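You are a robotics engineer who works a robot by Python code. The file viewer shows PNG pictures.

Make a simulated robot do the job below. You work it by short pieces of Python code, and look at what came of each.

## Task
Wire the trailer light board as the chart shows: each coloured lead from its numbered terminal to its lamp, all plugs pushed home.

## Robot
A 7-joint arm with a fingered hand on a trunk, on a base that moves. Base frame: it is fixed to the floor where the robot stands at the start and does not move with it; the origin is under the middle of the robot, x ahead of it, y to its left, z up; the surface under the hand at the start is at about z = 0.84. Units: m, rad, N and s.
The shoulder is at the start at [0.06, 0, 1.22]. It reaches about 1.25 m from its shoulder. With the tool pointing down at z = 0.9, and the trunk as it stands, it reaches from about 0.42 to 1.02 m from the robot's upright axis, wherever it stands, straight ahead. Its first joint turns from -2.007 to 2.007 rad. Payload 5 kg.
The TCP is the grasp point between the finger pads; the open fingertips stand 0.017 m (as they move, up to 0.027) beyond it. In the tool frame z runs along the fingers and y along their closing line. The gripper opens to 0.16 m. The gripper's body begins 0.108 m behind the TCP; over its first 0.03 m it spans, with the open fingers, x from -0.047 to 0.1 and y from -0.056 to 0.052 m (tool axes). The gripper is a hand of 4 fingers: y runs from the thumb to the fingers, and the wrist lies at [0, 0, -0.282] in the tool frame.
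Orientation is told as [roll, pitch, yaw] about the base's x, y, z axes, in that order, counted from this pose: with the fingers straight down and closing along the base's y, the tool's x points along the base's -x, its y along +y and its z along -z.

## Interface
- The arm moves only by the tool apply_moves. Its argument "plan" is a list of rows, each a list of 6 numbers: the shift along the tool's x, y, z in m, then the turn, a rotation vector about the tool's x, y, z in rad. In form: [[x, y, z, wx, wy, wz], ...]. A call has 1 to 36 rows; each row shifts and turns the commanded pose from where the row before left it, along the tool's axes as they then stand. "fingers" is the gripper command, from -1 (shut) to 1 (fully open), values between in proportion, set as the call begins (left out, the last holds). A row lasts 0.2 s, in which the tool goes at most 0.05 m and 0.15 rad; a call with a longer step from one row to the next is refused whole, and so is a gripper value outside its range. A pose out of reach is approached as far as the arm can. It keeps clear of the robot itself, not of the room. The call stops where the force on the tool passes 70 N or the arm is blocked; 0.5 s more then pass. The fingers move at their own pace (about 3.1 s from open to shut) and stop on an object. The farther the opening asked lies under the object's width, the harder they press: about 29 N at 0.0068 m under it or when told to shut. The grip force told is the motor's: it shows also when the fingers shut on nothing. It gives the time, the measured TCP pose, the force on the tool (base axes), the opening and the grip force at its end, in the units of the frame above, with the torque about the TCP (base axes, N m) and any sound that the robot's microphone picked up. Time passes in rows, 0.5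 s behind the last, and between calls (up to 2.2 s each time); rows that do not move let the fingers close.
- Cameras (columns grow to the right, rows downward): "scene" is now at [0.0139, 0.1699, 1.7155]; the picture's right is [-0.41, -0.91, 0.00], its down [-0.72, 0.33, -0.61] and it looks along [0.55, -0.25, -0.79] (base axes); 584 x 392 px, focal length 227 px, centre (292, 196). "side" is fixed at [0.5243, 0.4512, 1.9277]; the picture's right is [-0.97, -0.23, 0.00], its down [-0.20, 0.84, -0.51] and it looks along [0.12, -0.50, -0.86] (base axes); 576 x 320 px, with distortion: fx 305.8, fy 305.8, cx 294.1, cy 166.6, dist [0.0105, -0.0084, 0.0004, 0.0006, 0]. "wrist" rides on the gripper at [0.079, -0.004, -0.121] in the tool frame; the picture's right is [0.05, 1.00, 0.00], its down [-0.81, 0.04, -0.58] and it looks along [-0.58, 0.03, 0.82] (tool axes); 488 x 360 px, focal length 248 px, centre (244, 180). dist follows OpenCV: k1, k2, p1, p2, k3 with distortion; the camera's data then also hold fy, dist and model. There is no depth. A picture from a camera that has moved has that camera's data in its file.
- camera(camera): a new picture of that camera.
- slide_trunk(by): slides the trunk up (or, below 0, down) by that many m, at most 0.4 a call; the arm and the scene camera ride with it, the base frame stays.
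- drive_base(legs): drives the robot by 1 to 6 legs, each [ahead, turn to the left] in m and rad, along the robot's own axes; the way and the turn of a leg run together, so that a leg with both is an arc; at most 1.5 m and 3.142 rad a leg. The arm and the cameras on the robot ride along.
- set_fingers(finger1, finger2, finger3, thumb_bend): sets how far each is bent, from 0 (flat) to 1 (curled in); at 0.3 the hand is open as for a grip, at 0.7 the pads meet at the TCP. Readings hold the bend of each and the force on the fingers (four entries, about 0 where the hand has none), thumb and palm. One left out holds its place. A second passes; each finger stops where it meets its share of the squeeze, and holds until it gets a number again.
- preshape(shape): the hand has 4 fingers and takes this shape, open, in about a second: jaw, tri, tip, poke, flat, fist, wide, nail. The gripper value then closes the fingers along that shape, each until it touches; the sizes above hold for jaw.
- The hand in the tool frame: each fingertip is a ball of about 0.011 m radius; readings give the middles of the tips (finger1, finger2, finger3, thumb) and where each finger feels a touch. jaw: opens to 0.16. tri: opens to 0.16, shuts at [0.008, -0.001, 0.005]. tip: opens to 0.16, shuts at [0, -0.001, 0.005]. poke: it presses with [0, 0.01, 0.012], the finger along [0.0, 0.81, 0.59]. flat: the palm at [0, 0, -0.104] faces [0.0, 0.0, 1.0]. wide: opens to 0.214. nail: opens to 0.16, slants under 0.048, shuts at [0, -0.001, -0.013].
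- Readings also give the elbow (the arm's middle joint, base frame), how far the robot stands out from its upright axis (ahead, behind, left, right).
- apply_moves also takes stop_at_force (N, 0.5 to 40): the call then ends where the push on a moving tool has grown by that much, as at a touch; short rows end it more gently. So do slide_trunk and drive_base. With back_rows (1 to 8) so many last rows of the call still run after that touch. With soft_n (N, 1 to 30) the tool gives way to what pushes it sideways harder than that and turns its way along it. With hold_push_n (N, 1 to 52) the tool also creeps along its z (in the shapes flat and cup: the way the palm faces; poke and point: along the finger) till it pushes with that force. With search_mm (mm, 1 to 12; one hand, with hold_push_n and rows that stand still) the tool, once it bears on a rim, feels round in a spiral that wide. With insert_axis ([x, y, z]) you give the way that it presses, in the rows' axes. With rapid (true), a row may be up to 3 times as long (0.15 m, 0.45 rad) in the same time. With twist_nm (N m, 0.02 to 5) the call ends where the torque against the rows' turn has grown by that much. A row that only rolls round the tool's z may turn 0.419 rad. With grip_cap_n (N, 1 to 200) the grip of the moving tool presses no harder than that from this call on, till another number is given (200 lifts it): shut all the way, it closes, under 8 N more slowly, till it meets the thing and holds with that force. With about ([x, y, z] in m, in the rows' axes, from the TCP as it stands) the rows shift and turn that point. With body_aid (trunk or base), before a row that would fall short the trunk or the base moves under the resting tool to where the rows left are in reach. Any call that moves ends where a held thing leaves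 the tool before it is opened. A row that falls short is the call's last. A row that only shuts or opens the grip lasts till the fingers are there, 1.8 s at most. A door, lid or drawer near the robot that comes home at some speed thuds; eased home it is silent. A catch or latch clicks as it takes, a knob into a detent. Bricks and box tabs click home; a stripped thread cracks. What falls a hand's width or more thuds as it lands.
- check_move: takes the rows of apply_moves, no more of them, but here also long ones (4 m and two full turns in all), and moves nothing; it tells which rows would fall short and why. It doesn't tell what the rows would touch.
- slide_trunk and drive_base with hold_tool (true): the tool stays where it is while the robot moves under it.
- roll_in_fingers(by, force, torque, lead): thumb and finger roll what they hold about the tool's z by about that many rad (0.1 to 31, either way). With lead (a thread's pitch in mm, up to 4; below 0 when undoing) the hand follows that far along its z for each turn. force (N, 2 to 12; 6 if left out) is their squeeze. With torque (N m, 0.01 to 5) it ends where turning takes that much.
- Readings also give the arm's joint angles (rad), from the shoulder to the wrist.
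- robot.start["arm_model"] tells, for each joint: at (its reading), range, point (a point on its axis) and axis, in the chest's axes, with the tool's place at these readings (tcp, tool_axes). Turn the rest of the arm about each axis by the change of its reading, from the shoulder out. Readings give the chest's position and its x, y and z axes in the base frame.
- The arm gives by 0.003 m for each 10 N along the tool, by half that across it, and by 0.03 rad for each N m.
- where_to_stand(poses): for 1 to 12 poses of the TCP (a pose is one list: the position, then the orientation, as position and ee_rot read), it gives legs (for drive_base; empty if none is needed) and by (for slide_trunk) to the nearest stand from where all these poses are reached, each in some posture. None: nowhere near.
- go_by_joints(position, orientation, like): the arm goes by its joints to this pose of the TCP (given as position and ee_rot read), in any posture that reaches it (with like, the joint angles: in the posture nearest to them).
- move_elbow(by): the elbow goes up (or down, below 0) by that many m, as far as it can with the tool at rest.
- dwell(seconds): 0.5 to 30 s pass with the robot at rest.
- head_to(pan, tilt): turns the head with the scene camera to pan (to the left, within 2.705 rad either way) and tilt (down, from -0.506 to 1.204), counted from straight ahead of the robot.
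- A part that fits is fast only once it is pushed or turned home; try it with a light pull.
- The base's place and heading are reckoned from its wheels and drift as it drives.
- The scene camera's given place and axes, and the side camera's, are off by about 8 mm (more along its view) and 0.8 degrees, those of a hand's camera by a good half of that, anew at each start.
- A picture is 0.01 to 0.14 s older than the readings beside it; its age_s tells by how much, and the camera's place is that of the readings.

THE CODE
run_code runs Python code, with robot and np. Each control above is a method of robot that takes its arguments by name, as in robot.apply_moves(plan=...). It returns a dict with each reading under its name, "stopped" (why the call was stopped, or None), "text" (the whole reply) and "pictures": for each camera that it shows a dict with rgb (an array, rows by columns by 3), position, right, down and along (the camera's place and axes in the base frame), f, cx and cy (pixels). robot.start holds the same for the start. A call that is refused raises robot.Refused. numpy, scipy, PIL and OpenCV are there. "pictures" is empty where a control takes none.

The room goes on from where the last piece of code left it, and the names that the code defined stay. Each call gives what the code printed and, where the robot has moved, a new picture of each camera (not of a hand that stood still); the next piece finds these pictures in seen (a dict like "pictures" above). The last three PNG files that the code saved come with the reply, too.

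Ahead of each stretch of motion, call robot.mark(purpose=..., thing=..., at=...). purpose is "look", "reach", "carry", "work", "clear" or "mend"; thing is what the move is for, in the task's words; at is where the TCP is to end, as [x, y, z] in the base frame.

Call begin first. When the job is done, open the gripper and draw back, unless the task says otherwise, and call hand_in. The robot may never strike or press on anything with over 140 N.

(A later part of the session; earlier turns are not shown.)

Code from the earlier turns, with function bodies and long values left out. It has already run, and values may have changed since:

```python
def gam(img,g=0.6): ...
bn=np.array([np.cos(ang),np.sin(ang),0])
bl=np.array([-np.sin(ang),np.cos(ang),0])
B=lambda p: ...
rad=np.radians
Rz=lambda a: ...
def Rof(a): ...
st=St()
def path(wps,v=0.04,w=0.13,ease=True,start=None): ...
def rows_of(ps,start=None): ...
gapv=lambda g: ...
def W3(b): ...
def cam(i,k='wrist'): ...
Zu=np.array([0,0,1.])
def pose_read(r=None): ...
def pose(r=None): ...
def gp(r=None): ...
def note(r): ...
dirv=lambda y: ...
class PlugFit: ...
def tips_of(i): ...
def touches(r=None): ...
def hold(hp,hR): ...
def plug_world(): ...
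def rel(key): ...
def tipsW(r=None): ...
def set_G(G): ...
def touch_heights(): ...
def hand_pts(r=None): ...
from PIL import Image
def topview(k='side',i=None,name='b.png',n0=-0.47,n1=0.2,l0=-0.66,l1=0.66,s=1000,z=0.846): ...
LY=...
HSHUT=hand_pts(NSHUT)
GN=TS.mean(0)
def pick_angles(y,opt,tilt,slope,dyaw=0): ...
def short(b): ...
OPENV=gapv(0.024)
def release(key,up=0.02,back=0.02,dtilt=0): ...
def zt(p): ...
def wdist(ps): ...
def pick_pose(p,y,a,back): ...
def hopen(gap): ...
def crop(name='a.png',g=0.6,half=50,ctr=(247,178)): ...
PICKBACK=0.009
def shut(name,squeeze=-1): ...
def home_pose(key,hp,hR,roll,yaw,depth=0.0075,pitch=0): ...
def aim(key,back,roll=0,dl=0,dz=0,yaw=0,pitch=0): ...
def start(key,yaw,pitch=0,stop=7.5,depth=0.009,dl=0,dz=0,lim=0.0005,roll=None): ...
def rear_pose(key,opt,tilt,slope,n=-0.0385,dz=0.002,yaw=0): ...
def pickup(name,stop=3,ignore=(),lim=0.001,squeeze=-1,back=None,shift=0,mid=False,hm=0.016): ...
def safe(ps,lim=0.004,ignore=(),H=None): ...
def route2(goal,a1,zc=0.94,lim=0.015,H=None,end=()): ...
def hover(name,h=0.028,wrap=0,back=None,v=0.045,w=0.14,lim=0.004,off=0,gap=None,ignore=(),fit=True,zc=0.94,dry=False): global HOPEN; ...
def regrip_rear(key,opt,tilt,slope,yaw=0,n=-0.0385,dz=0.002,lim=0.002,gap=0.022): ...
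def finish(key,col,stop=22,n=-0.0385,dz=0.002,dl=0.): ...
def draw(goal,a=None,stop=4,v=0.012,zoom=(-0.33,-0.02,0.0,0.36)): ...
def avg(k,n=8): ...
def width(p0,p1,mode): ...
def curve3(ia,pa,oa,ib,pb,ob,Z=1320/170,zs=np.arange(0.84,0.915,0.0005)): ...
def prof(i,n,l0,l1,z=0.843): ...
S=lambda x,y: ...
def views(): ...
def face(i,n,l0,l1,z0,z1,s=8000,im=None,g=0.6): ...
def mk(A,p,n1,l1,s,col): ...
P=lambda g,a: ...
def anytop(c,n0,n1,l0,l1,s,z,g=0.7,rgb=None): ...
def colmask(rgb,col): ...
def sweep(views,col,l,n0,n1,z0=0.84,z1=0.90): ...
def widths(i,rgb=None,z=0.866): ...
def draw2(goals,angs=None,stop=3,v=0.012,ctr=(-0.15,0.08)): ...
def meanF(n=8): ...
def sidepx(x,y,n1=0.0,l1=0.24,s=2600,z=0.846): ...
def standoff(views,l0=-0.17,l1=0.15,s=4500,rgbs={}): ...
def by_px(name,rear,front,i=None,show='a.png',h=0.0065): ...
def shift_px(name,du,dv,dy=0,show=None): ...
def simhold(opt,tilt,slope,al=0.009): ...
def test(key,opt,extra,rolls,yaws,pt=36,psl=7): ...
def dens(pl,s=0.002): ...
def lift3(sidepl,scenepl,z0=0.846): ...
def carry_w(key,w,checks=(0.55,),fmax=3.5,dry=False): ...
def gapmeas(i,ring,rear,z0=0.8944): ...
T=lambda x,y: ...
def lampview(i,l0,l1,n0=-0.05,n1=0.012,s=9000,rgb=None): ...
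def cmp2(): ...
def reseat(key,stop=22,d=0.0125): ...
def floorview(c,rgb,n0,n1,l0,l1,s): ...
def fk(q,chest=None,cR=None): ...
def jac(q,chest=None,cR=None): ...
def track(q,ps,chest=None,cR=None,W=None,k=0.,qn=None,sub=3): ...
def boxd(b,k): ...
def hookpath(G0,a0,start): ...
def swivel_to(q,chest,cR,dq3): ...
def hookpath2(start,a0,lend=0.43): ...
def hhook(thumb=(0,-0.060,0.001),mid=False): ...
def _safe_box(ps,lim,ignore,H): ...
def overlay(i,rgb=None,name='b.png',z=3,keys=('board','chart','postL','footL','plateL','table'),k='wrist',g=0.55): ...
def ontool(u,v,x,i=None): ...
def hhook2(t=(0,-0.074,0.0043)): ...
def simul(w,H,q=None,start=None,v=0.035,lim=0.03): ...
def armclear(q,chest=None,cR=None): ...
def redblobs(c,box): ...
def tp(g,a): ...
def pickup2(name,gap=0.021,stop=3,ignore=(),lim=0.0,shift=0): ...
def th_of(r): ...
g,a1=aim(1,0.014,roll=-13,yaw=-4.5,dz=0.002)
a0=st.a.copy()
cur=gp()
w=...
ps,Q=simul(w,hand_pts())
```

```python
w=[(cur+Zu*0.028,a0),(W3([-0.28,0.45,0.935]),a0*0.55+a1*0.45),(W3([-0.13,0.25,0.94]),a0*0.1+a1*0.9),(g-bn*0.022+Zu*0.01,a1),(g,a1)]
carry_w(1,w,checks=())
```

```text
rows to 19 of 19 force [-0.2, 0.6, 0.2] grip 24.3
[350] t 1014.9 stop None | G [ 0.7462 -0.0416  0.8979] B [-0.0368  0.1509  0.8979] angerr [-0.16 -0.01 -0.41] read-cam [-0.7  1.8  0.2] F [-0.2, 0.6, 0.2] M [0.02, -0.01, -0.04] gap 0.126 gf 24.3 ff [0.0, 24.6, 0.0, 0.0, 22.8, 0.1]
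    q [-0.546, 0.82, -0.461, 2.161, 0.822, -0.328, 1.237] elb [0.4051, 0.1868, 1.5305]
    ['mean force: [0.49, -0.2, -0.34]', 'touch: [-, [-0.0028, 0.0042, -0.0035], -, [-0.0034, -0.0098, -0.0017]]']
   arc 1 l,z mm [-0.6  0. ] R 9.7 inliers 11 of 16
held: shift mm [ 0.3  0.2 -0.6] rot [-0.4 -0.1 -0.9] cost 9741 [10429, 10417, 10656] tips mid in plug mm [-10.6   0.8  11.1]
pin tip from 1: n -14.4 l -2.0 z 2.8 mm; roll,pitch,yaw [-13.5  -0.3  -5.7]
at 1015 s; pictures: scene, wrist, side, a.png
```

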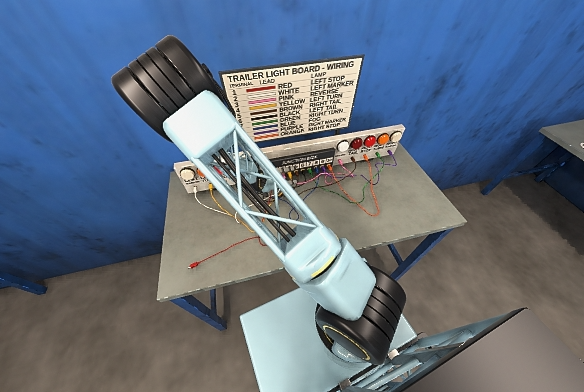

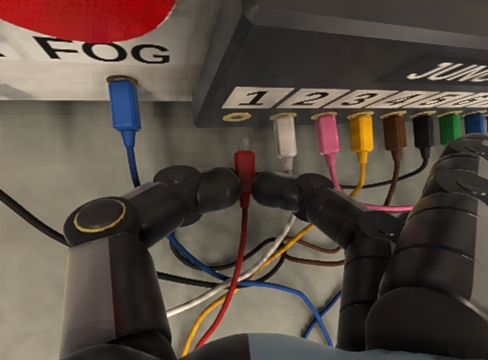

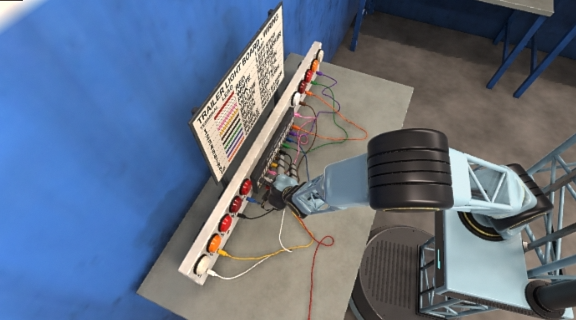

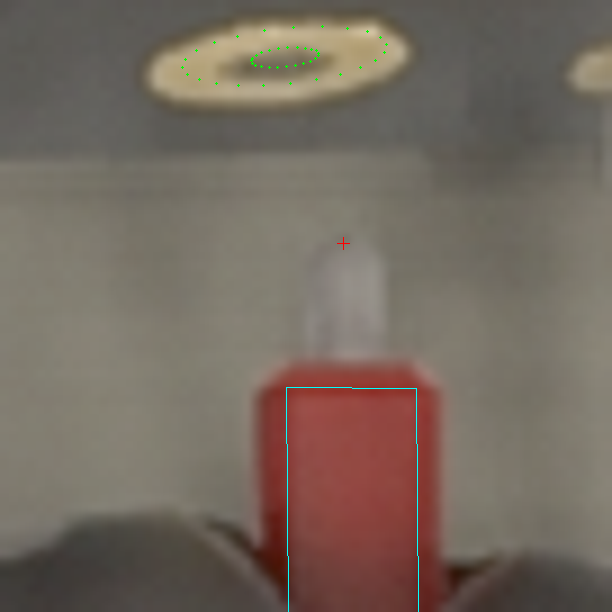

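```python
Pp,Rp=plug_world(); P_,R_=pose()
tm=np.mean([P_+R_@np.array(t) for t in touches() if t is not None],0); print('touch mid in plug',(Rp.T@(tm-Pp)*1e3).round(1))
c=cam(st.i); ray=Pp-np.array(c['position']); ray/=np.linalg.norm(ray); print('ray n,l,z',ray@bn,ray@bl,ray[2])
```

```text
touch mid in plug [-7.3 -0.1  1.5]
ray n,l,z 0.043215570129697206 -0.31466498744413784 -0.9482185192112341
at 1015 s; pictures: none, as the robot has not moved
```

```python
P_,R_=pose(); hold(st.hp+R_.T@ray*0.0022,st.hR)
st.soff=-0.0002*bl; rel(1)
d=start(1,-4.5,roll=-13)
```

```text
pin tip from 1: n -14.3 l -3.1 z 0.7 mm; roll,pitch,yaw [-13.5  -0.3  -5.7]
[351] t 1017.4 stop stopped in row 10: the force on the tool changed by as much as was asked; the commanded pose now lies on the row's line, as far along as the tool got | G [ 0.7653 -0.0403  0.8944] B [-0.0182  0.1554  0.8944] angerr [-0.01 -0.19  0.17] read-cam [-1.5 -0.8 -1.2] F [-1.0, -0.3, -0.9] M [-0.01, -0.02, -0.05] gap 0.1258 gf 23.6 ff [0.0, 23.7, 0.0, 0.1, 22.7, 0.0]
    q [-0.517, 0.826, -0.445, 2.124, 0.792, -0.314, 1.229] elb [0.4122, 0.1782, 1.5265]
    ['touch: [-, [-0.0011, 0.0042, -0.002], -, [0.0005, -0.0091, -0.0019]]', "stopped in row 10: the force on the tool changed by as much as was asked; the commanded pose now lies on the row's line, as far along as the tool got"]
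   arc: too few points 6
   socket offset from 0 neighbours [0. 0.]
pin tip from 1: n 3.9 l 2.4 z -0.2 mm; roll,pitch,yaw [-13.   -0.2  -4.3]
at 1017 s; pictures: scene, wrist, side, a.png
```

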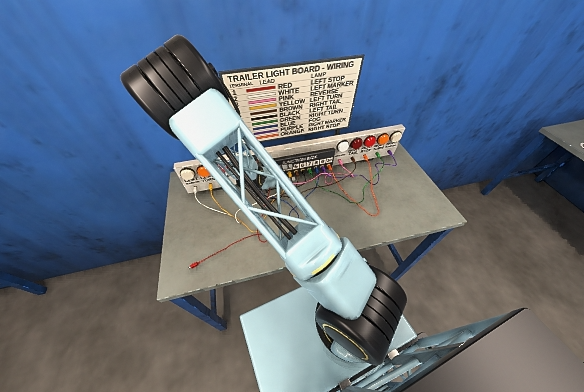

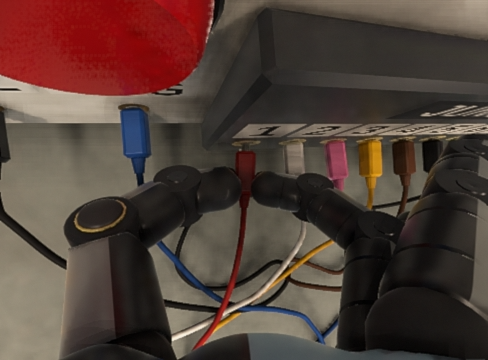

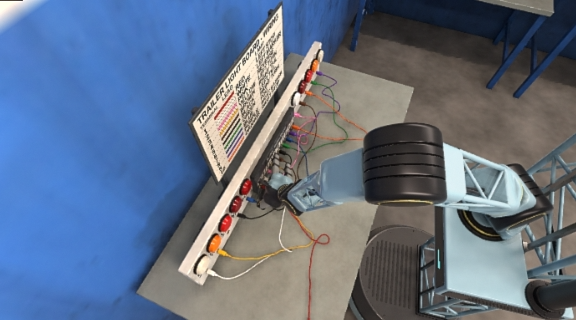

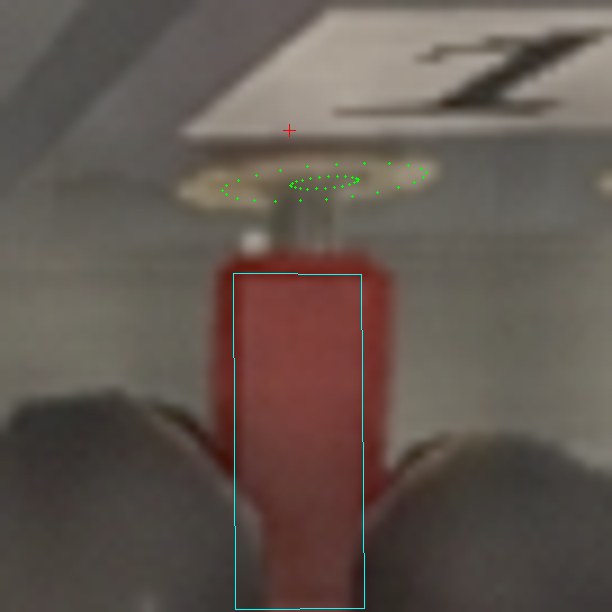

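```python
st.soff=0.001*bl
for t,s,ya,dz in [(40,24,-1.5,0.0045),(40,20,-1.5,0.004),(42,16,-1.5,0.003),(44,20,-1.5,0.0035)]:
    out=[]
    for n,H in [(-0.0385,hopen(0.022)),(-0.029,HSHUT)]:
        g,a=rear_pose(1,'B',t,s,n=n,yaw=ya,dz=dz); out.append(short(safe([(g-Rof(a)@GN,Rof(a))],0.012,(),H)))
    print(t,s,ya,dz,out)
for r in st.log:
    if 'snap' in r['text']: print(r['t'],B(np.array(r['position'])).round(3),r['force'],np.round(r['ee_rot'],2))
```

```text
40 24 -1.5 0.0045 [{'f2-plug2': 3.1}, {'f1-jbox': 5.8, 'f2-plug2': 4.4, 'th2-plugFOG': 9.3}]
40 20 -1.5 0.004 [{'f2-plug2': 1.3}, {'f1-jbox': 6.0, 'f2-plug2': 2.6, 'th2-plugFOG': 8.5}]
42 16 -1.5 0.003 [{'f2-plug2': -0.6}, {'f1-jbox': 7.1, 'f2-plug2': -0.5, 'th2-plugFOG': 8.4}]
44 20 -1.5 0.0035 [{'f2-plug2': 1.0}, {'f1-jbox': 8.0, 'f2-plug2': 1.9, 'th2-plugFOG': 9.3}]
81.2 [-0.06   0.057  0.896] [-23.4, 5.2, 1.3] [0.18 0.91 2.97]
142.2 [-0.025  0.43   0.886] [-6.8, 2.6, 2.9] [0.05 0.87 2.96]
168.2 [-0.036  0.018  0.897] [-2.1, 0.2, 1.4] [ 0.42 -0.56 -0.3 ]
192.7 [-0.031 -0.018  0.897] [-3.8, 1.2, 3.1] [-0.32  0.57  2.66]
242.1 [-0.024  0.292  0.887] [-8.7, 3.9, 2.0] [ 0.14 -0.74 -0.19]
282.8 [-0.034 -0.051  0.899] [-3.3, -0.7, 1.6] [ 0.42 -0.57 -0.3 ]
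315.4 [-0.025  0.221  0.887] [-6.2, 3.1, 3.5] [-0.2  -0.79 -0.01]
353.6 [-0.047 -0.08   0.89 ] [-7.5, -0.9, 0.4] [ 0.59 -0.61 -0.48]
385.1 [-0.046 -0.116  0.89 ] [-4.7, 0.1, 3.8] [ 0.6  -0.62 -0.48]
422.5 [-0.045  0.082  0.889] [-6.8, 2.0, 0.7] [ 0.6   0.62 -3.01]
448.5 [-0.047  0.115  0.889] [-6.1, 1.6, 0.1] [ 0.6   0.61 -3.01]
525.2 [-0.025  0.5    0.891] [-7.0, 0.6, 3.1] [0.13 0.8  2.99]
718.2 [-0.023 -0.5    0.89 ] [-6.4, -0.6, 2.6] [0.12 0.8  2.97]
760.0 [-0.047 -0.148  0.888] [-7.1, 1.3, 0.5] [ 0.6  -0.62 -0.48]
791.4 [-0.025 -0.222  0.89 ] [-3.7, 1.7, 1.2] [-0.2   0.78  2.81]
826.9 [-0.021 -0.432  0.89 ] [-21.1, 9.6, 3.6] [0.13 0.8  2.98]
852.9 [-0.023 -0.362  0.888] [-7.7, 2.4, 3.8] [0.12 0.8  2.97]
907.0 [-0.026 -0.292  0.892] [-7.8, -0.6, 5.0] [-0.11  0.8   2.85]
at 1017 s; pictures: none, as the robot has not moved
```

```python
regrip_rear(1,'B',40,24,yaw=-1.5,dz=0.0045,lim=0.001); st.soff=0.001*bl
```

```text
[352] t 1020.5 stop None | G [ 0.7231 -0.0325  0.897 ] B [-0.0611  0.156   0.897 ] angerr [-0.   -0.04  0.08] read-cam [-0.9  1.3  2.5] F [-0.9, -0.3, 0.6] M [0.02, 0.04, 0.0] gap 0.0206 gf 0.1 ff [0.0, 0.1, 0.0, 0.0, 0.1, 0.0]
    q [-0.689, 0.937, -0.578, 2.131, 0.908, -0.365, 1.124] elb [0.404, 0.2511, 1.4832]
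   arc: too few points 4
   socket offset from 0 neighbours [0. 0.]
   tips [[-39.3, -17.9, 11.9], [-37.9, 22.7, -7.2]]
at 1020 s; pictures: scene, wrist, side, a.png
```

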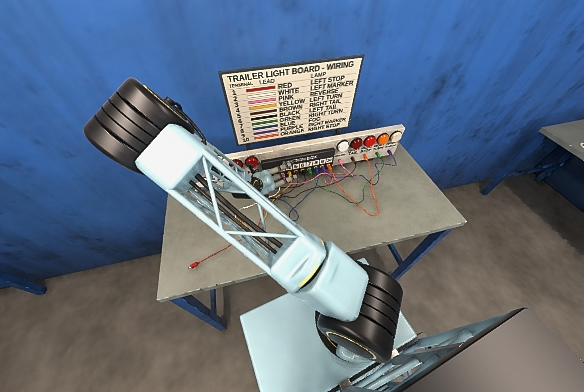

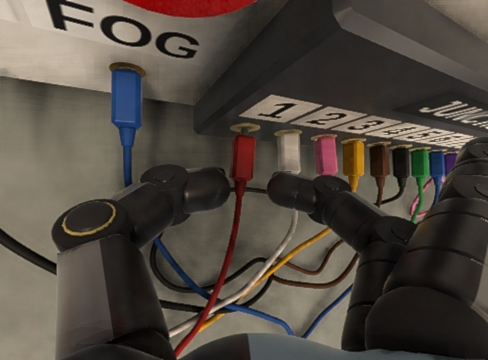

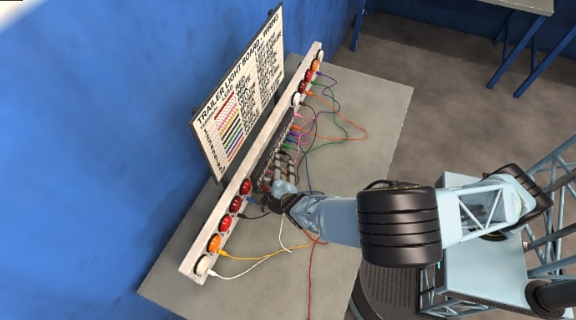

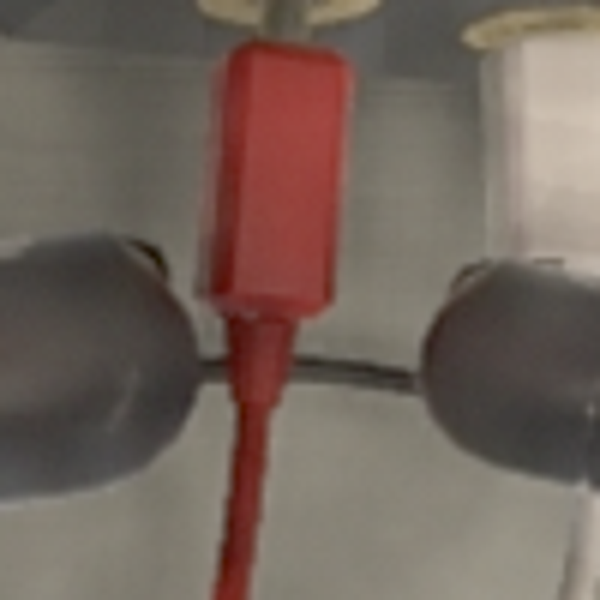

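```python
finish(1,'red',stop=23,dz=0.0025,dl=0.001)
```

```text
trim mm [ 0.5  1.2 -0.6]
   squeeze 21.9 [0.21, 0.74, 0.23, 0.58]
[353] t 1023.3 stop None | G [ 0.7221 -0.0321  0.8985] B [-0.0622  0.1562  0.8985] angerr [-0.02 -0.16  0.07] read-cam [-0.4  0.8  0.8] F [-2.7, 0.7, -0.8] M [-0.01, -0.01, 0.03] gap 0.1328 gf 18.2 ff [0.0, 18.5, 0.0, 0.0, 18.5, 0.1]
    q [-0.691, 0.937, -0.578, 2.133, 0.908, -0.367, 1.124] elb [0.4012, 0.2527, 1.483]
    ['mean force: [-2.5, 0.69, 0.53]', 'touch: [-, [0.0053, 0.0031, -0.0031], -, [-0.0004, -0.0097, -0.0037]]']
   pinch at [-32.4   0.7  -1.2] centring [-0.5  1.4]
[354] t 1025.6 stop stopped in row 9: the force on the tool changed by as much as was asked; the commanded pose now lies on the row's line, as far along as the tool got | G [ 0.7274 -0.0351  0.8979] B [-0.0564  0.1542  0.8979] angerr [ 0.   -0.05  0.42] read-cam [-0.   2.   1.6] F [-6.6, 1.5, 1.4] M [0.04, -0.1, 0.06] gap 0.1318 gf 20.6 ff [0.1, 21.7, 0.0, 0.1, 20.2, 0.2]
    q [-0.679, 0.939, -0.576, 2.121, 0.902, -0.363, 1.117] elb [0.405, 0.2491, 1.4832]
    ['touch: [-, [0.004, 0.0035, -0.0048], -, [0.0026, -0.009, -0.0046]]', 'heard: snap', "stopped in row 9: the force on the tool changed by as much as was asked; the commanded pose now lies on the row's line, as far along as the tool got"]
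   moved n,l,z mm [ 5.8 -2.  -0.6] SNAP
[355] t 1026.5 stop None | G [ 0.7273 -0.0334  0.8986] B [-0.0568  0.1558  0.8986] angerr [0.08 0.1  0.39] read-cam [-0.8  0.7 -0.4] F [1.6, 1.5, 0.8] M [0.07, 0.0, 0.01] gap 0.1322 gf 17.3 ff [0.0, 16.4, 0.0, 0.0, 17.2, 0.1]
    q [-0.681, 0.935, -0.576, 2.126, 0.904, -0.361, 1.115] elb [0.4004, 0.2467, 1.4827]
    ['mean force: [2.3, 0.87, 1.0]', 'touch: [-, [0.0028, 0.0042, -0.0028], -, [0.0041, -0.009, -0.0022]]']
   pull N 1.3 hand came back mm 0.4
at 1027 s; pictures: scene, wrist, side, a.png
```

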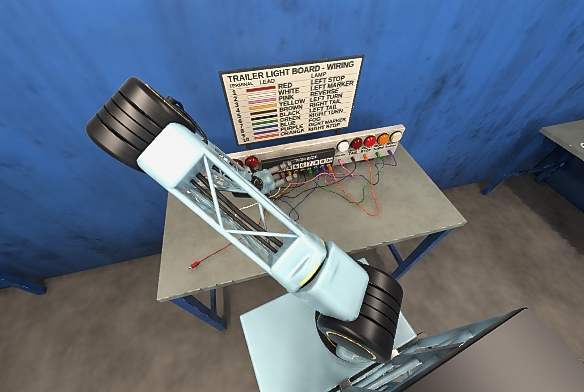

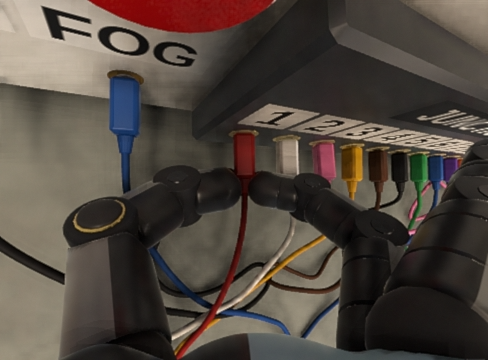

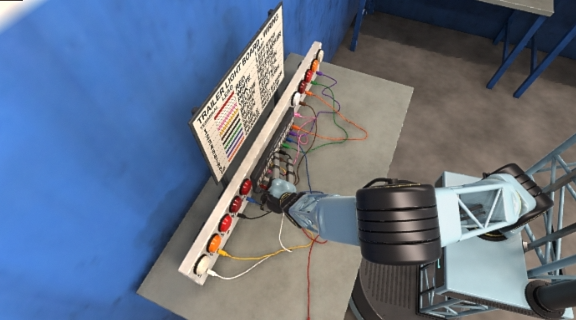

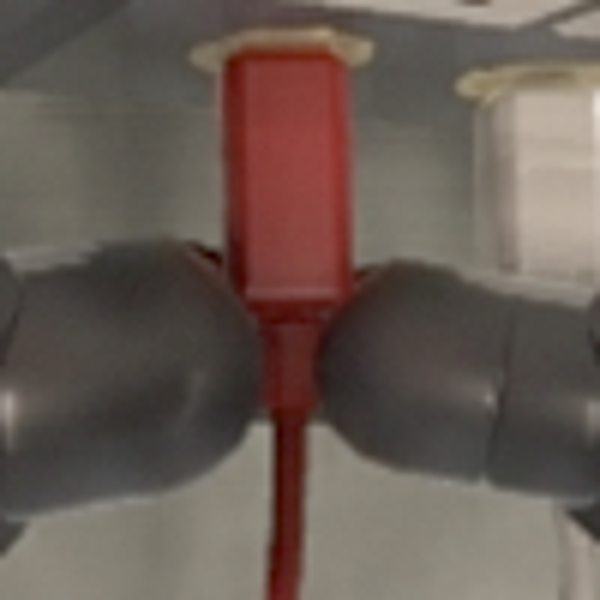

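```python
rgb=avg('wrist',10)
im=Image.fromarray(gam(rgb,0.5)).resize((1400,500),Image.BICUBIC,box=(215,110,488,207)); im.save('a.png')
Image.fromarray(standoff([st.i],l0=-0.17,l1=0.25,s=3400,rgbs={st.i:rgb})).save('b.png')
pc=cam(st.i,'scene'); rs=avg('scene',8)
Image.fromarray(anytop(pc,-0.48,0.05,0.0,0.66,1500,0.846,rgb=rs)).save('c.png')
```

```text
at 1027 s; pictures: a.png, b.png, c.png
```

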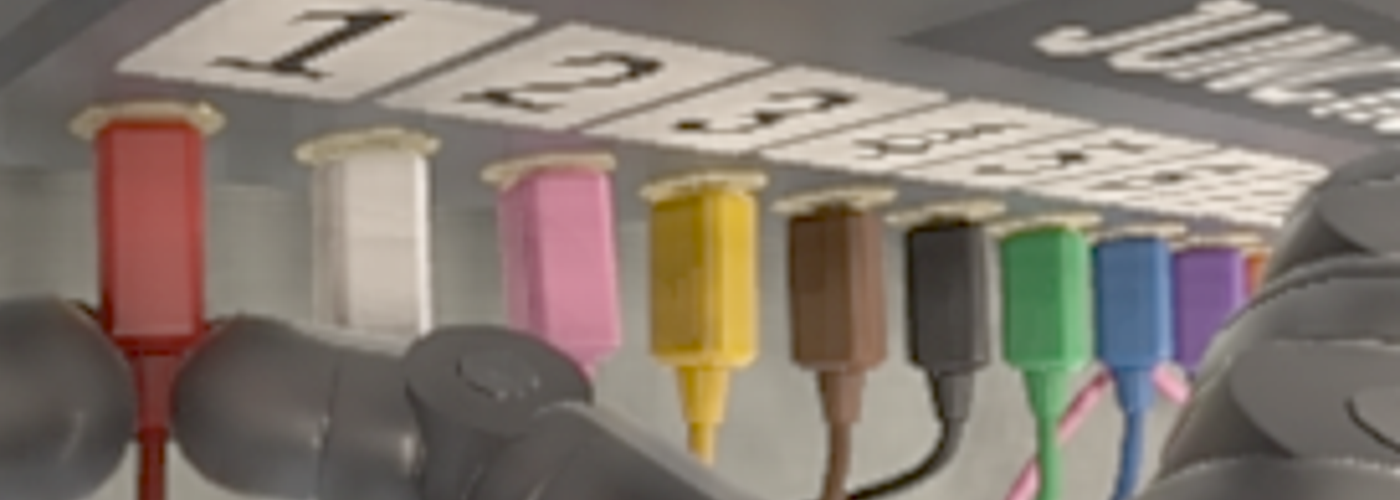

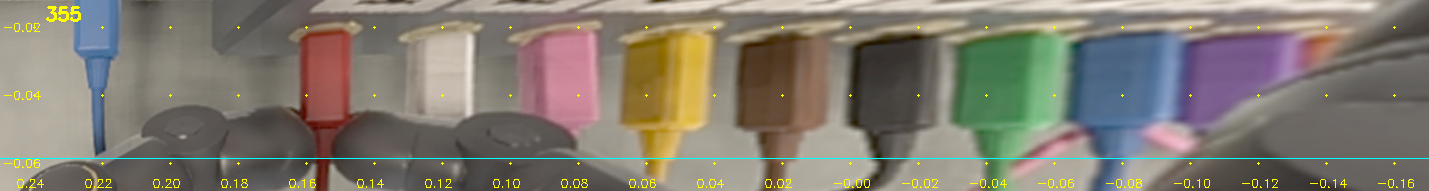

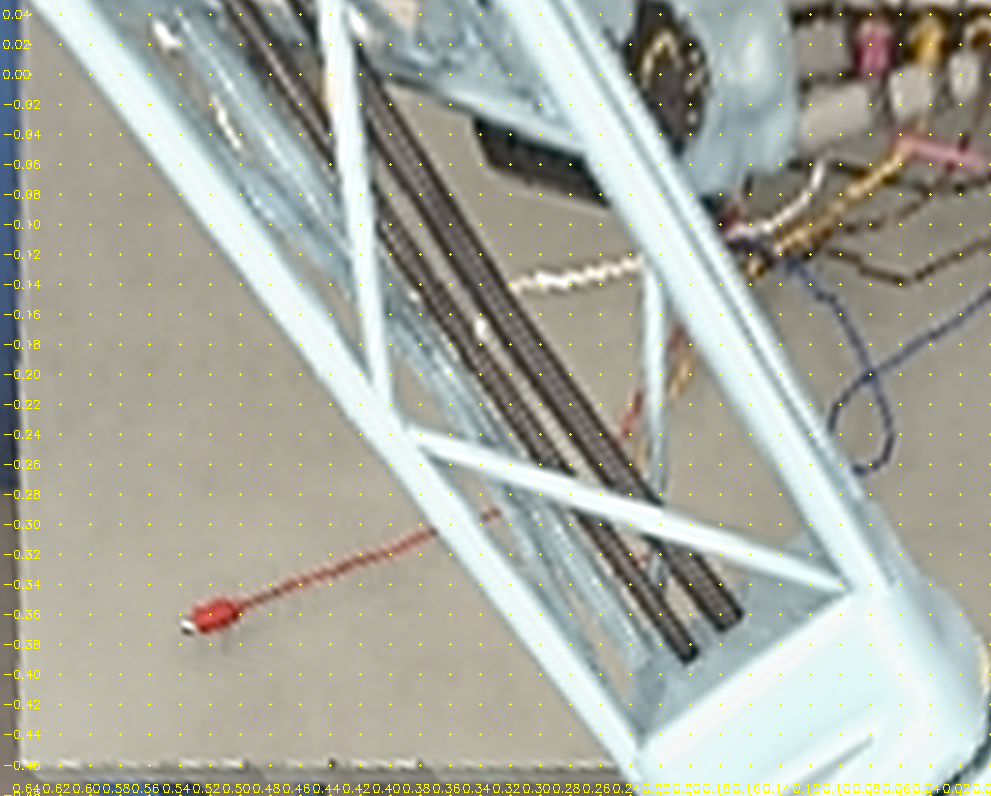

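```python
print(OPENV, gapv(0.021))
LY['red2']=(W3([-0.361,0.516,0.846]),101.)
release(1); HOPEN=hand_pts()
st.pick=dict(opt='B',tilt=36,slope=7,dyaw=0)
p,y=LY['red2']; a=pick_angles(y,**st.pick); g=pick_pose(p,y,a,PICKBACK)+Zu*0.028
w=route2(g,a,zc=0.945); ps,Q=simul(w,HOPEN); print(Q[::3].round(2))
topview('side',name='b.png',n0=-0.47,n1=0.1,l0=-0.1,l1=0.62,s=1200)
```

```text
-0.7 -0.7375
[356] t 1028.5 stop None | G [ 0.7059 -0.0298  0.9186] B [-0.0785  0.1557  0.9186] angerr [ 0.12  0.02 -0.23] read-cam [-1.5  1.  -0.8] F [-0.1, 0.8, -0.5] M [-0.03, 0.0, 0.0] gap 0.0259 gf 0.0 ff [0.0, 0.0, 0.1, 0.1, 0.0, 0.0]
    q [-0.717, 0.887, -0.597, 2.182, 0.925, -0.363, 1.101] elb [0.3837, 0.253, 1.5028]
via (0.5, 0.5, 0) wrist dist 0.391 {}
22 {'chart': 0.252, 'board': 0.21, 'wall': 0.428, 'lampsL': 0.191, 'postL': 0.266} [-0.31  0.76  0.16  2.29 -1.12 -0.52  1.34] min q4 2.21
    {'th2-table': (26, 21), 'th-table': (28, 21), 'th-plug1': (26, 0), 'th-red2': (21, 21), 'f2-red2': (28, 21)}
[[-0.69  0.86 -0.56  2.21  0.85 -0.41  1.13]
 [-0.59  0.73 -0.39  2.34  0.51 -0.57  1.2 ]
 [-0.51  0.66 -0.28  2.44  0.2  -0.67  1.22]
 [-0.44  0.62 -0.19  2.49 -0.09 -0.71  1.22]
 [-0.38  0.61 -0.1   2.49 -0.37 -0.69  1.22]
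 [-0.34  0.64 -0.01  2.45 -0.63 -0.65  1.23]
 [-0.32  0.71  0.08  2.36 -0.91 -0.58  1.27]
 [-0.31  0.76  0.16  2.29 -1.12 -0.52  1.34]]
at 1029 s; pictures: scene, wrist, side, b.png
```

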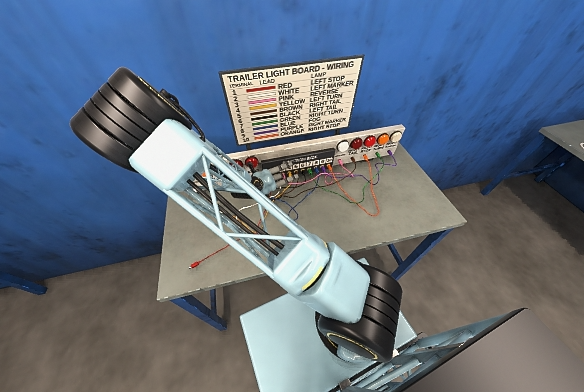

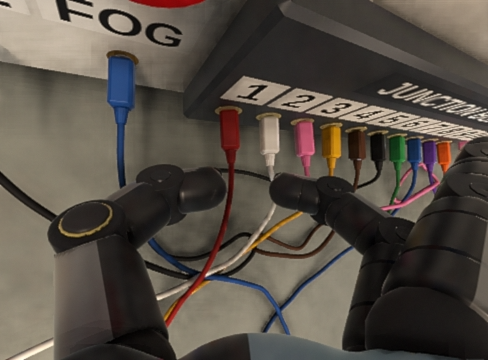

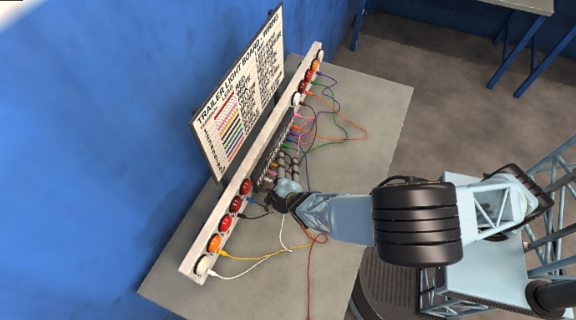

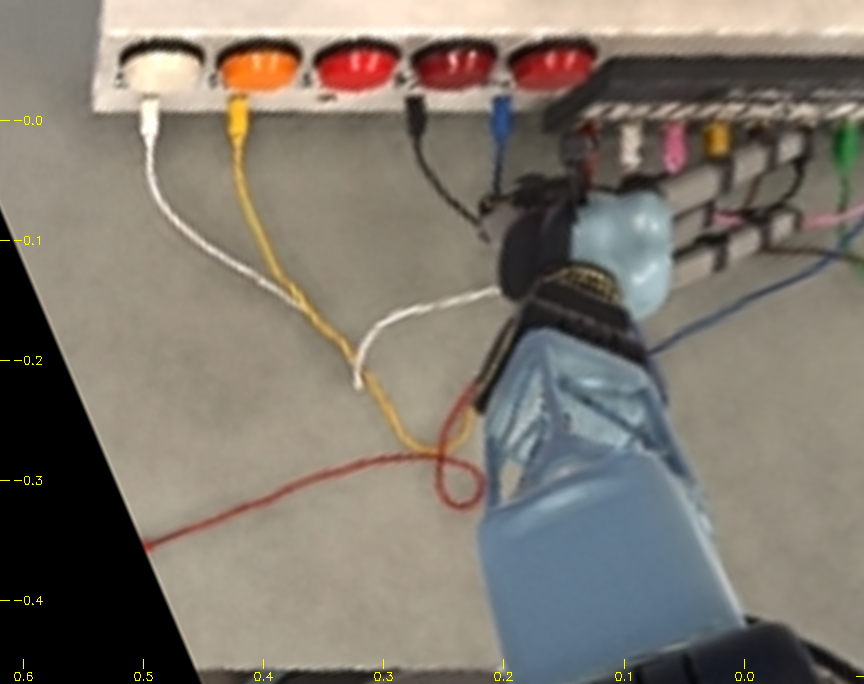

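```python
hover('red2',h=0.028,gap=0.021,fit=False,zc=0.95)
p,y=LY['red2']; PlugFit(st.i,p,Rz(rad(y)),tips_of(st.i),half=45).show(p,Rz(rad(y)),'a.png',g=0.6)
```

```text
tool yaw -192.0 -> -80.0
via (0.5, 0.65, 0) wrist dist 0.409 {}
[357] t 1032.4 stop None | G [0.4902 0.3642 0.882 ] B [-0.3583  0.507   0.882 ] angerr [-0.24  0.24  0.01] read-cam [-0.   1.2  1.8] F [0.1, 0.5, 0.5] M [0.0, -0.02, -0.01] gap 0.0206 gf 0.1 ff [0.1, 0.0, 0.1, 0.0, 0.1, 0.0]
    q [-0.271, 0.764, 0.202, 2.285, -1.114, -0.48, 1.323] elb [0.4215, 0.108, 1.5482]
    ['mean force: [-0.49, 0.43, 0.43]']
at 1032 s; pictures: scene, wrist, side, a.png
```

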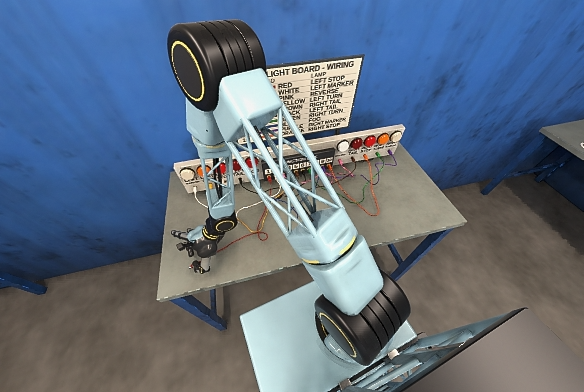

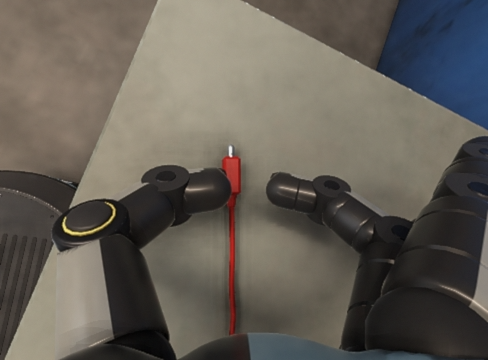

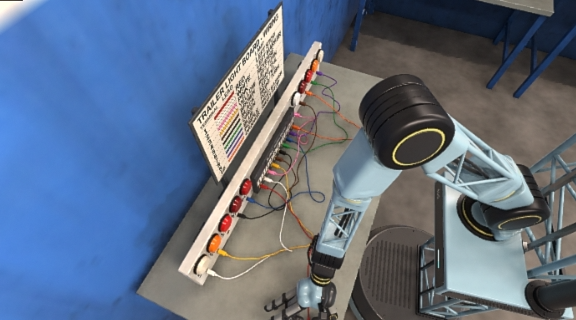

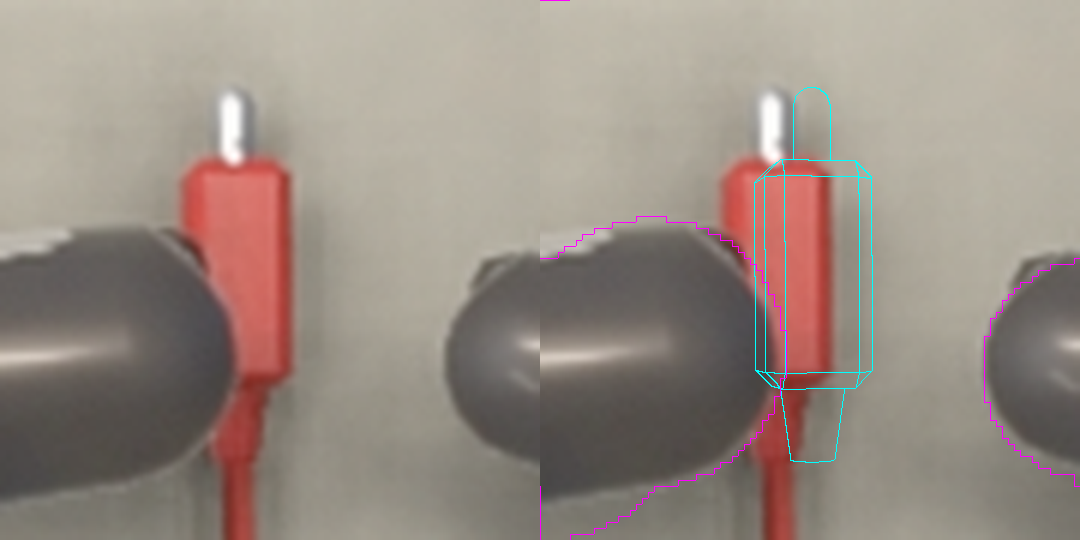

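```python
shift_px('red2',-6.2,0,0.3,show='b.png')
pickup('red2'); crop()
print(touch_heights()); Pp,Rp=plug_world(); P_,R_=pose()
tm=np.mean([P_+R_@np.array(t) for t in touches() if t is not None],0); print('touch mid in plug',(Rp.T@(tm-Pp)*1e3).round(1), 'plug z',Pp[2])
```

```text
Traceback (most recent call last):
  File "code473", line 1, in <module>
    shift_px('red2',-6.2,0,0.3,show='b.png')
    ~~~~~~~~^^^^^^^^^^^^^^^^^^^^^^^^^^^^^^^^
  File "code319", line 2, in shift_px
    p,y=LY[name]; c=cam(st.i); u,v=proj(c,p); p2=onz(c,u+du,v+dv,p[2]); LY[name]=(p2,y+dy); print(name,B(p2),y+dy)
                                                 ~~~^^^^^^^^^^^^^^^^^^
  File "code222", line 4, in onz
    def onz(c,u,v,z): d=ray(c,u,v); P=np.array(c['position']); return P+d*(z-P[2])/d[2]
                        ~~~^^^^^^^
TypeError: 'numpy.ndarray' object is not callable
at 1032 s; pictures: none, as the robot has not moved
```

```python
import linecache,re,ast
defs={}
for k in range(1,480):
    src=''.join(linecache.getlines(f'code{k}'))
    if not src: continue
    try: t=ast.parse(src)
    except Exception: continue
    for n_ in t.body:
        if isinstance(n_,ast.FunctionDef): defs[n_.name]=(k,ast.get_source_segment(src,n_))
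broken=[n for n in defs if not callable(globals().get(n))]; print([(n,defs[n][0]) for n in broken])
print(defs.get('ray'))
```

```text
[('ray', 222), ('res', 3), ('keep', 9)]
(222, "def ray(c,u,v): \n    d=np.array(c['along'])+np.array(c['right'])*(u-c['cx'])/c['f']+np.array(c['down'])*(v-c['cy'])/c['f']; return d/np.linalg.norm(d)")
at 1032 s; pictures: none, as the robot has not moved
```

```python
exec(defs['ray'][1])
shift_px('red2',-6.2,0,0.3,show='b.png')
pickup('red2'); crop()
print(touch_heights()); Pp,Rp=plug_world(); P_,R_=pose()
tm=np.mean([P_+R_@np.array(t) for t in touches() if t is not None],0); print('touch mid in plug',(Rp.T@(tm-Pp)*1e3).round(1), 'plug z',Pp[2])
```

```text
red2 [-0.3653  0.5143  0.846 ] 101.3
[358] t 1035.0 stop stopped in row 8: the force on the tool changed by as much as was asked; the commanded pose now lies on the row's line, as far along as the tool got | G [0.486  0.3632 0.8561] B [-0.3623  0.5053  0.8561] angerr [ 0.25 -0.01 -0.11] read-cam [-0.5 -0.5  0.2] F [1.7, -0.4, 0.6] M [-0.06, 0.05, -0.02] gap 0.021 gf 0.0 ff [0.1, 0.0, 0.1, 0.0, 1.5, 0.0]
    q [-0.293, 0.824, 0.171, 2.279, -1.04, -0.527, 1.23] elb [0.4363, 0.1182, 1.5261]
    ['touch: [-, -, -, [-0.0084, -0.0239, -0.0026]]', "stopped in row 8: the force on the tool changed by as much as was asked; the commanded pose now lies on the row's line, as far along as the tool got"]
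   tip heights mm [57.9 19.6 21.8 13.9] touch z [None, None, None, 0.8391] zt 0.8394 off along,across mm -0.5 0.4
[359] t 1037.2 stop None | G [0.4855 0.3631 0.8564] B [-0.3627  0.5051  0.8564] angerr [ 0.24 -0.05 -0.13] read-cam [-0.4 -0.4  0.3] F [-1.3, -0.1, 2.1] M [-0.03, 0.03, 0.01] gap 0.1301 gf 22.7 ff [0.1, 22.4, 0.0, 0.0, 22.4, 0.0]
    q [-0.293, 0.822, 0.171, 2.281, -1.038, -0.527, 1.229] elb [0.4382, 0.1203, 1.5253]
    ['mean force: [-0.78, -0.41, 2.19]', 'touch: [-, [-0.0018, 0.0052, -0.0075], -, [-0.0051, -0.0078, -0.0054]]']
   tips [-0.0006, 0.0121, -0.0121] [0.0002, -0.0175, -0.0138] behind centre mm 9.7
held: shift mm [ 0.5  0.  -0.2] rot [ 0.2  2.  -0.1] cost 21288 [22462, 22554, 22493, 22654, 22827] tips mid in plug mm [-10.5   1.2  10.3]
   plug roll,pitch,yaw [ -6.9   1.9 100.8] pinch square to 101.3
[None, 0.8524, None, 0.8465]
touch mid in plug [-9.1 -0.7  3.2] plug z 0.8458327818344474
at 1037 s; pictures: scene, wrist, side, b.png, a.png
```

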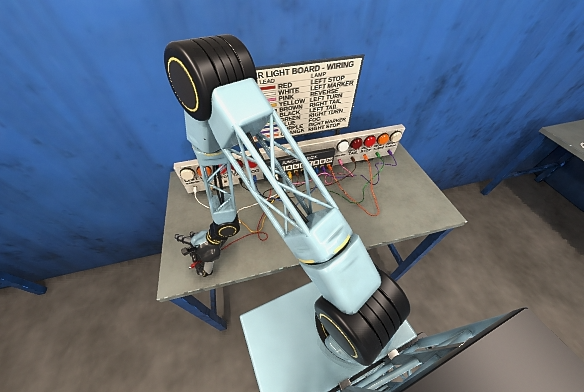

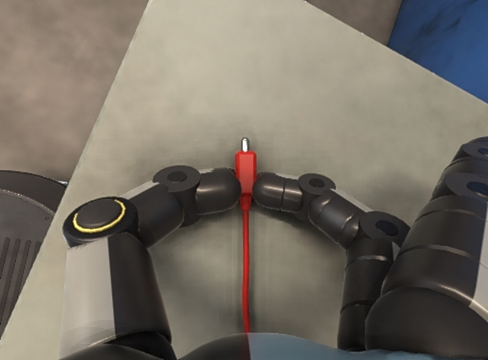

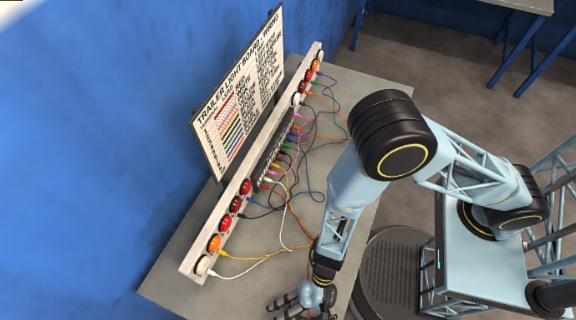

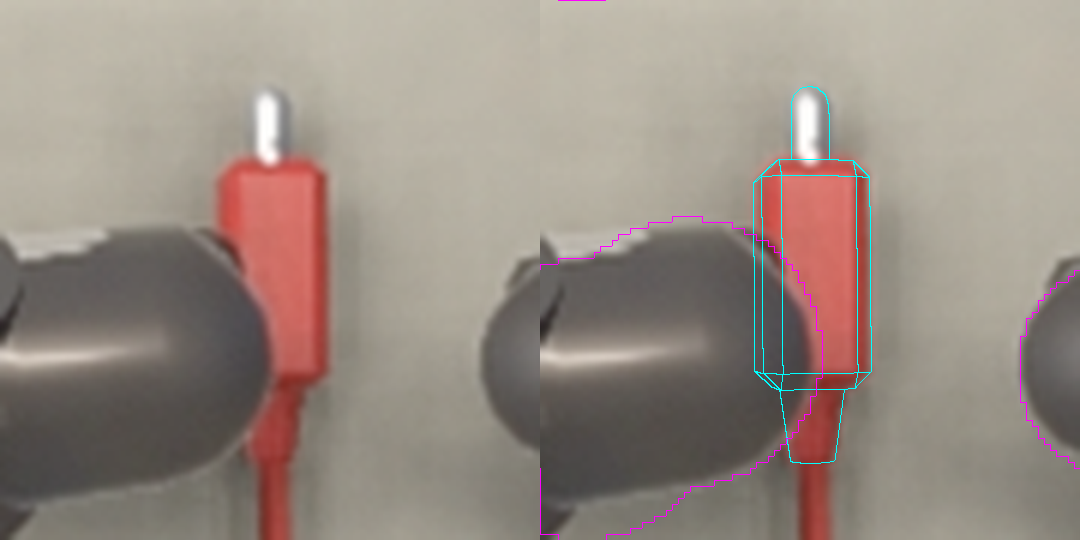

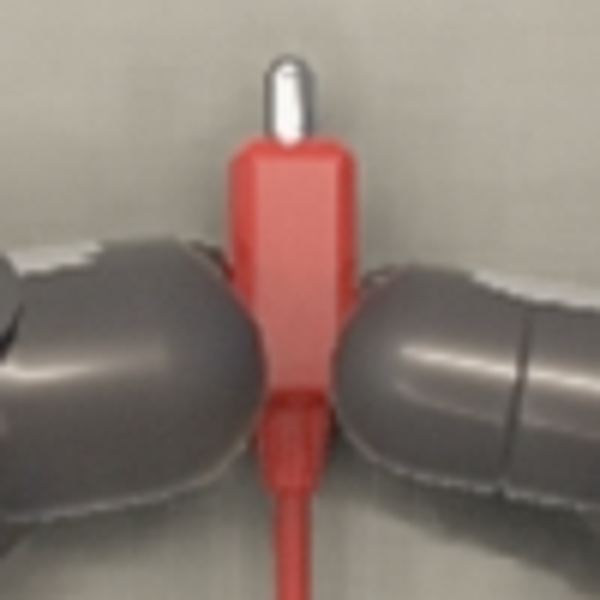

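```python
st.soff=np.zeros(3)
for ro in (-4,-1,2):
    print(ro,short(safe([home_pose('LSTOP',st.hp,st.hR,ro,-3,depth=0.004)],0.012)))
g,a1=aim('LSTOP',0.014,roll=0,yaw=-3,dz=0.002); print(a1,st.a)
a0=st.a.copy(); cur=gp()
w=[(cur+Zu*0.028,a0),(W3([-0.26,0.47,0.935]),a0*0.55+a1*0.45),(W3([-0.12,0.385,0.935]),a0*0.08+a1*0.92),(g-bn*0.022+Zu*0.008,a1),(g,a1)]
ps,Q=simul(w,hand_pts()); print(wdist(ps)); print(Q[::4].round(2))
carry_w('LSTOP',w,checks=(),dry=True)
```

```text
-4 {'f1-board': 8.8, 'f1-lampsL': 4.9, 'th-plugLTURN': 8.3, 'th2-plugLTURN': 3.6}
-1 {'f1-board': 8.9, 'f1-lampsL': 8.3, 'th-plugLTURN': 9.7, 'th2-plugLTURN': 6.1}
2 {'f1-board': 9.0, 'f1-lampsL': 10.1, 'cam-lampsL': 11.5, 'th-plugLTURN': 11.4, 'th2-plugLTURN': 8.6}
[-193.483   -38.0883    1.1395    3.    ] [-79.4238 -36.       7.9894   3.    ]
25 {'chart': 0.235, 'board': 0.177, 'wall': 0.386, 'lampsL': 0.159, 'postL': 0.26} [-0.79  0.89 -0.51  1.97  0.88 -0.15  1.46] min q4 1.97
    {'f2-table': (23, 0), 'f3-table': (27, 0), 'th-table': (18, 0), 'th2-table': (16, 0), 'f1-lampsL': (24, 24), 'f1-board': (27, 24), 'cam-lampsL': (23, 24), 'f1-plugFOG': (24, 24), 'th-plugLTURN': (14, 24), 'th2-plugLTURN': (13, 24), 'f2-plugLTAIL': (28, 24)}
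0.41635144464721563
[[-0.28  0.79  0.19  2.29 -1.07 -0.51  1.26]
 [-0.29  0.64  0.16  2.39 -0.82 -0.51  1.35]
 [-0.39  0.59  0.06  2.43 -0.43 -0.53  1.38]
 [-0.52  0.59 -0.05  2.42 -0.04 -0.53  1.44]
 [-0.68  0.61 -0.19  2.36  0.37 -0.46  1.48]
 [-0.84  0.72 -0.43  2.18  0.78 -0.27  1.46]
 [-0.79  0.89 -0.51  1.97  0.88 -0.15  1.46]]
NOT MOVED 20 {} every row is in reach
fingertips at the last pose, as now bent (base frame): [[0.76, 0.044, 0.935], [0.769, 0.157, 0.907], [0.715, 0.055, 0.897], [0.775, 0.185, 0.907]] 0.4163469518195986
at 1037 s; pictures: scene, wrist, side
```

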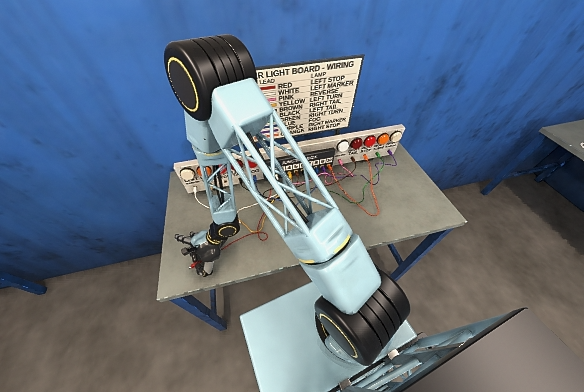

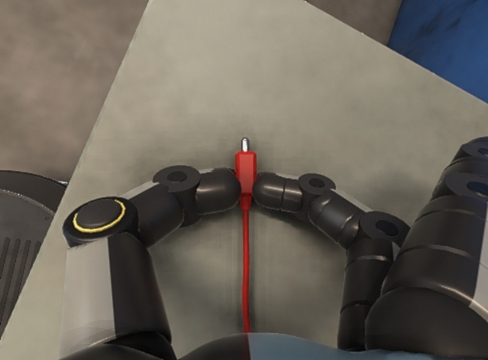

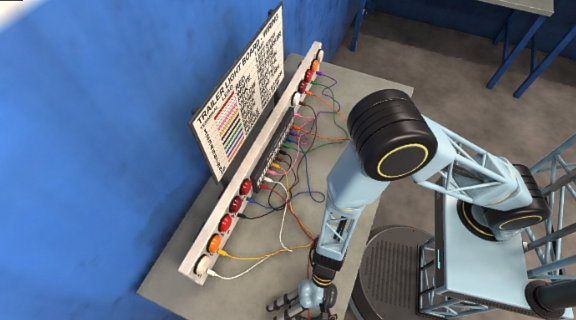

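```python
carry_w('LSTOP',w,checks=())
Pp,Rp=plug_world(); P_,R_=pose()
tm=np.mean([P_+R_@np.array(t) for t in touches() if t is not None],0); print('touch mid in plug',(Rp.T@(tm-Pp)*1e3).round(1))
```

```text
rows to 20 of 20 force [-0.1, -0.8, -0.5] grip 21.0
[360] t 1041.7 stop None | G [0.8038 0.1606 0.8949] B [-0.0145  0.36    0.8949] angerr [-0.4  -0.04  0.27] read-cam [-0.8  0.2  0.9] F [-0.1, -0.8, -0.5] M [-0.02, 0.01, 0.0] gap 0.1295 gf 21.0 ff [0.1, 22.0, 0.1, 0.1, 20.6, 0.1]
    q [-0.791, 0.887, -0.506, 1.967, 0.901, -0.152, 1.429] elb [0.3632, 0.2781, 1.5029]
    ['mean force: [0.21, 0.17, -0.09]', 'touch: [-, [-0.0015, 0.0052, -0.0064], -, [-0.0035, -0.0082, -0.0046]]']
   arc LSTOP l,z mm [ 0.3 -2.8] R 8.25 inliers 50 of 52
held: shift mm [ 0.4 -0.1  0. ] rot [ 0.2 -0.  -0. ] cost 12000 [14733, 14719, 14757] tips mid in plug mm [-10.9   1.3  10.2]
pin tip from LSTOP: n -14.1 l -0.8 z 3.4 mm; roll,pitch,yaw [-0.2 -0.1 -2.8]
touch mid in plug [-8.2 -0.5  3. ]
at 1042 s; pictures: scene, wrist, side, a.png
```

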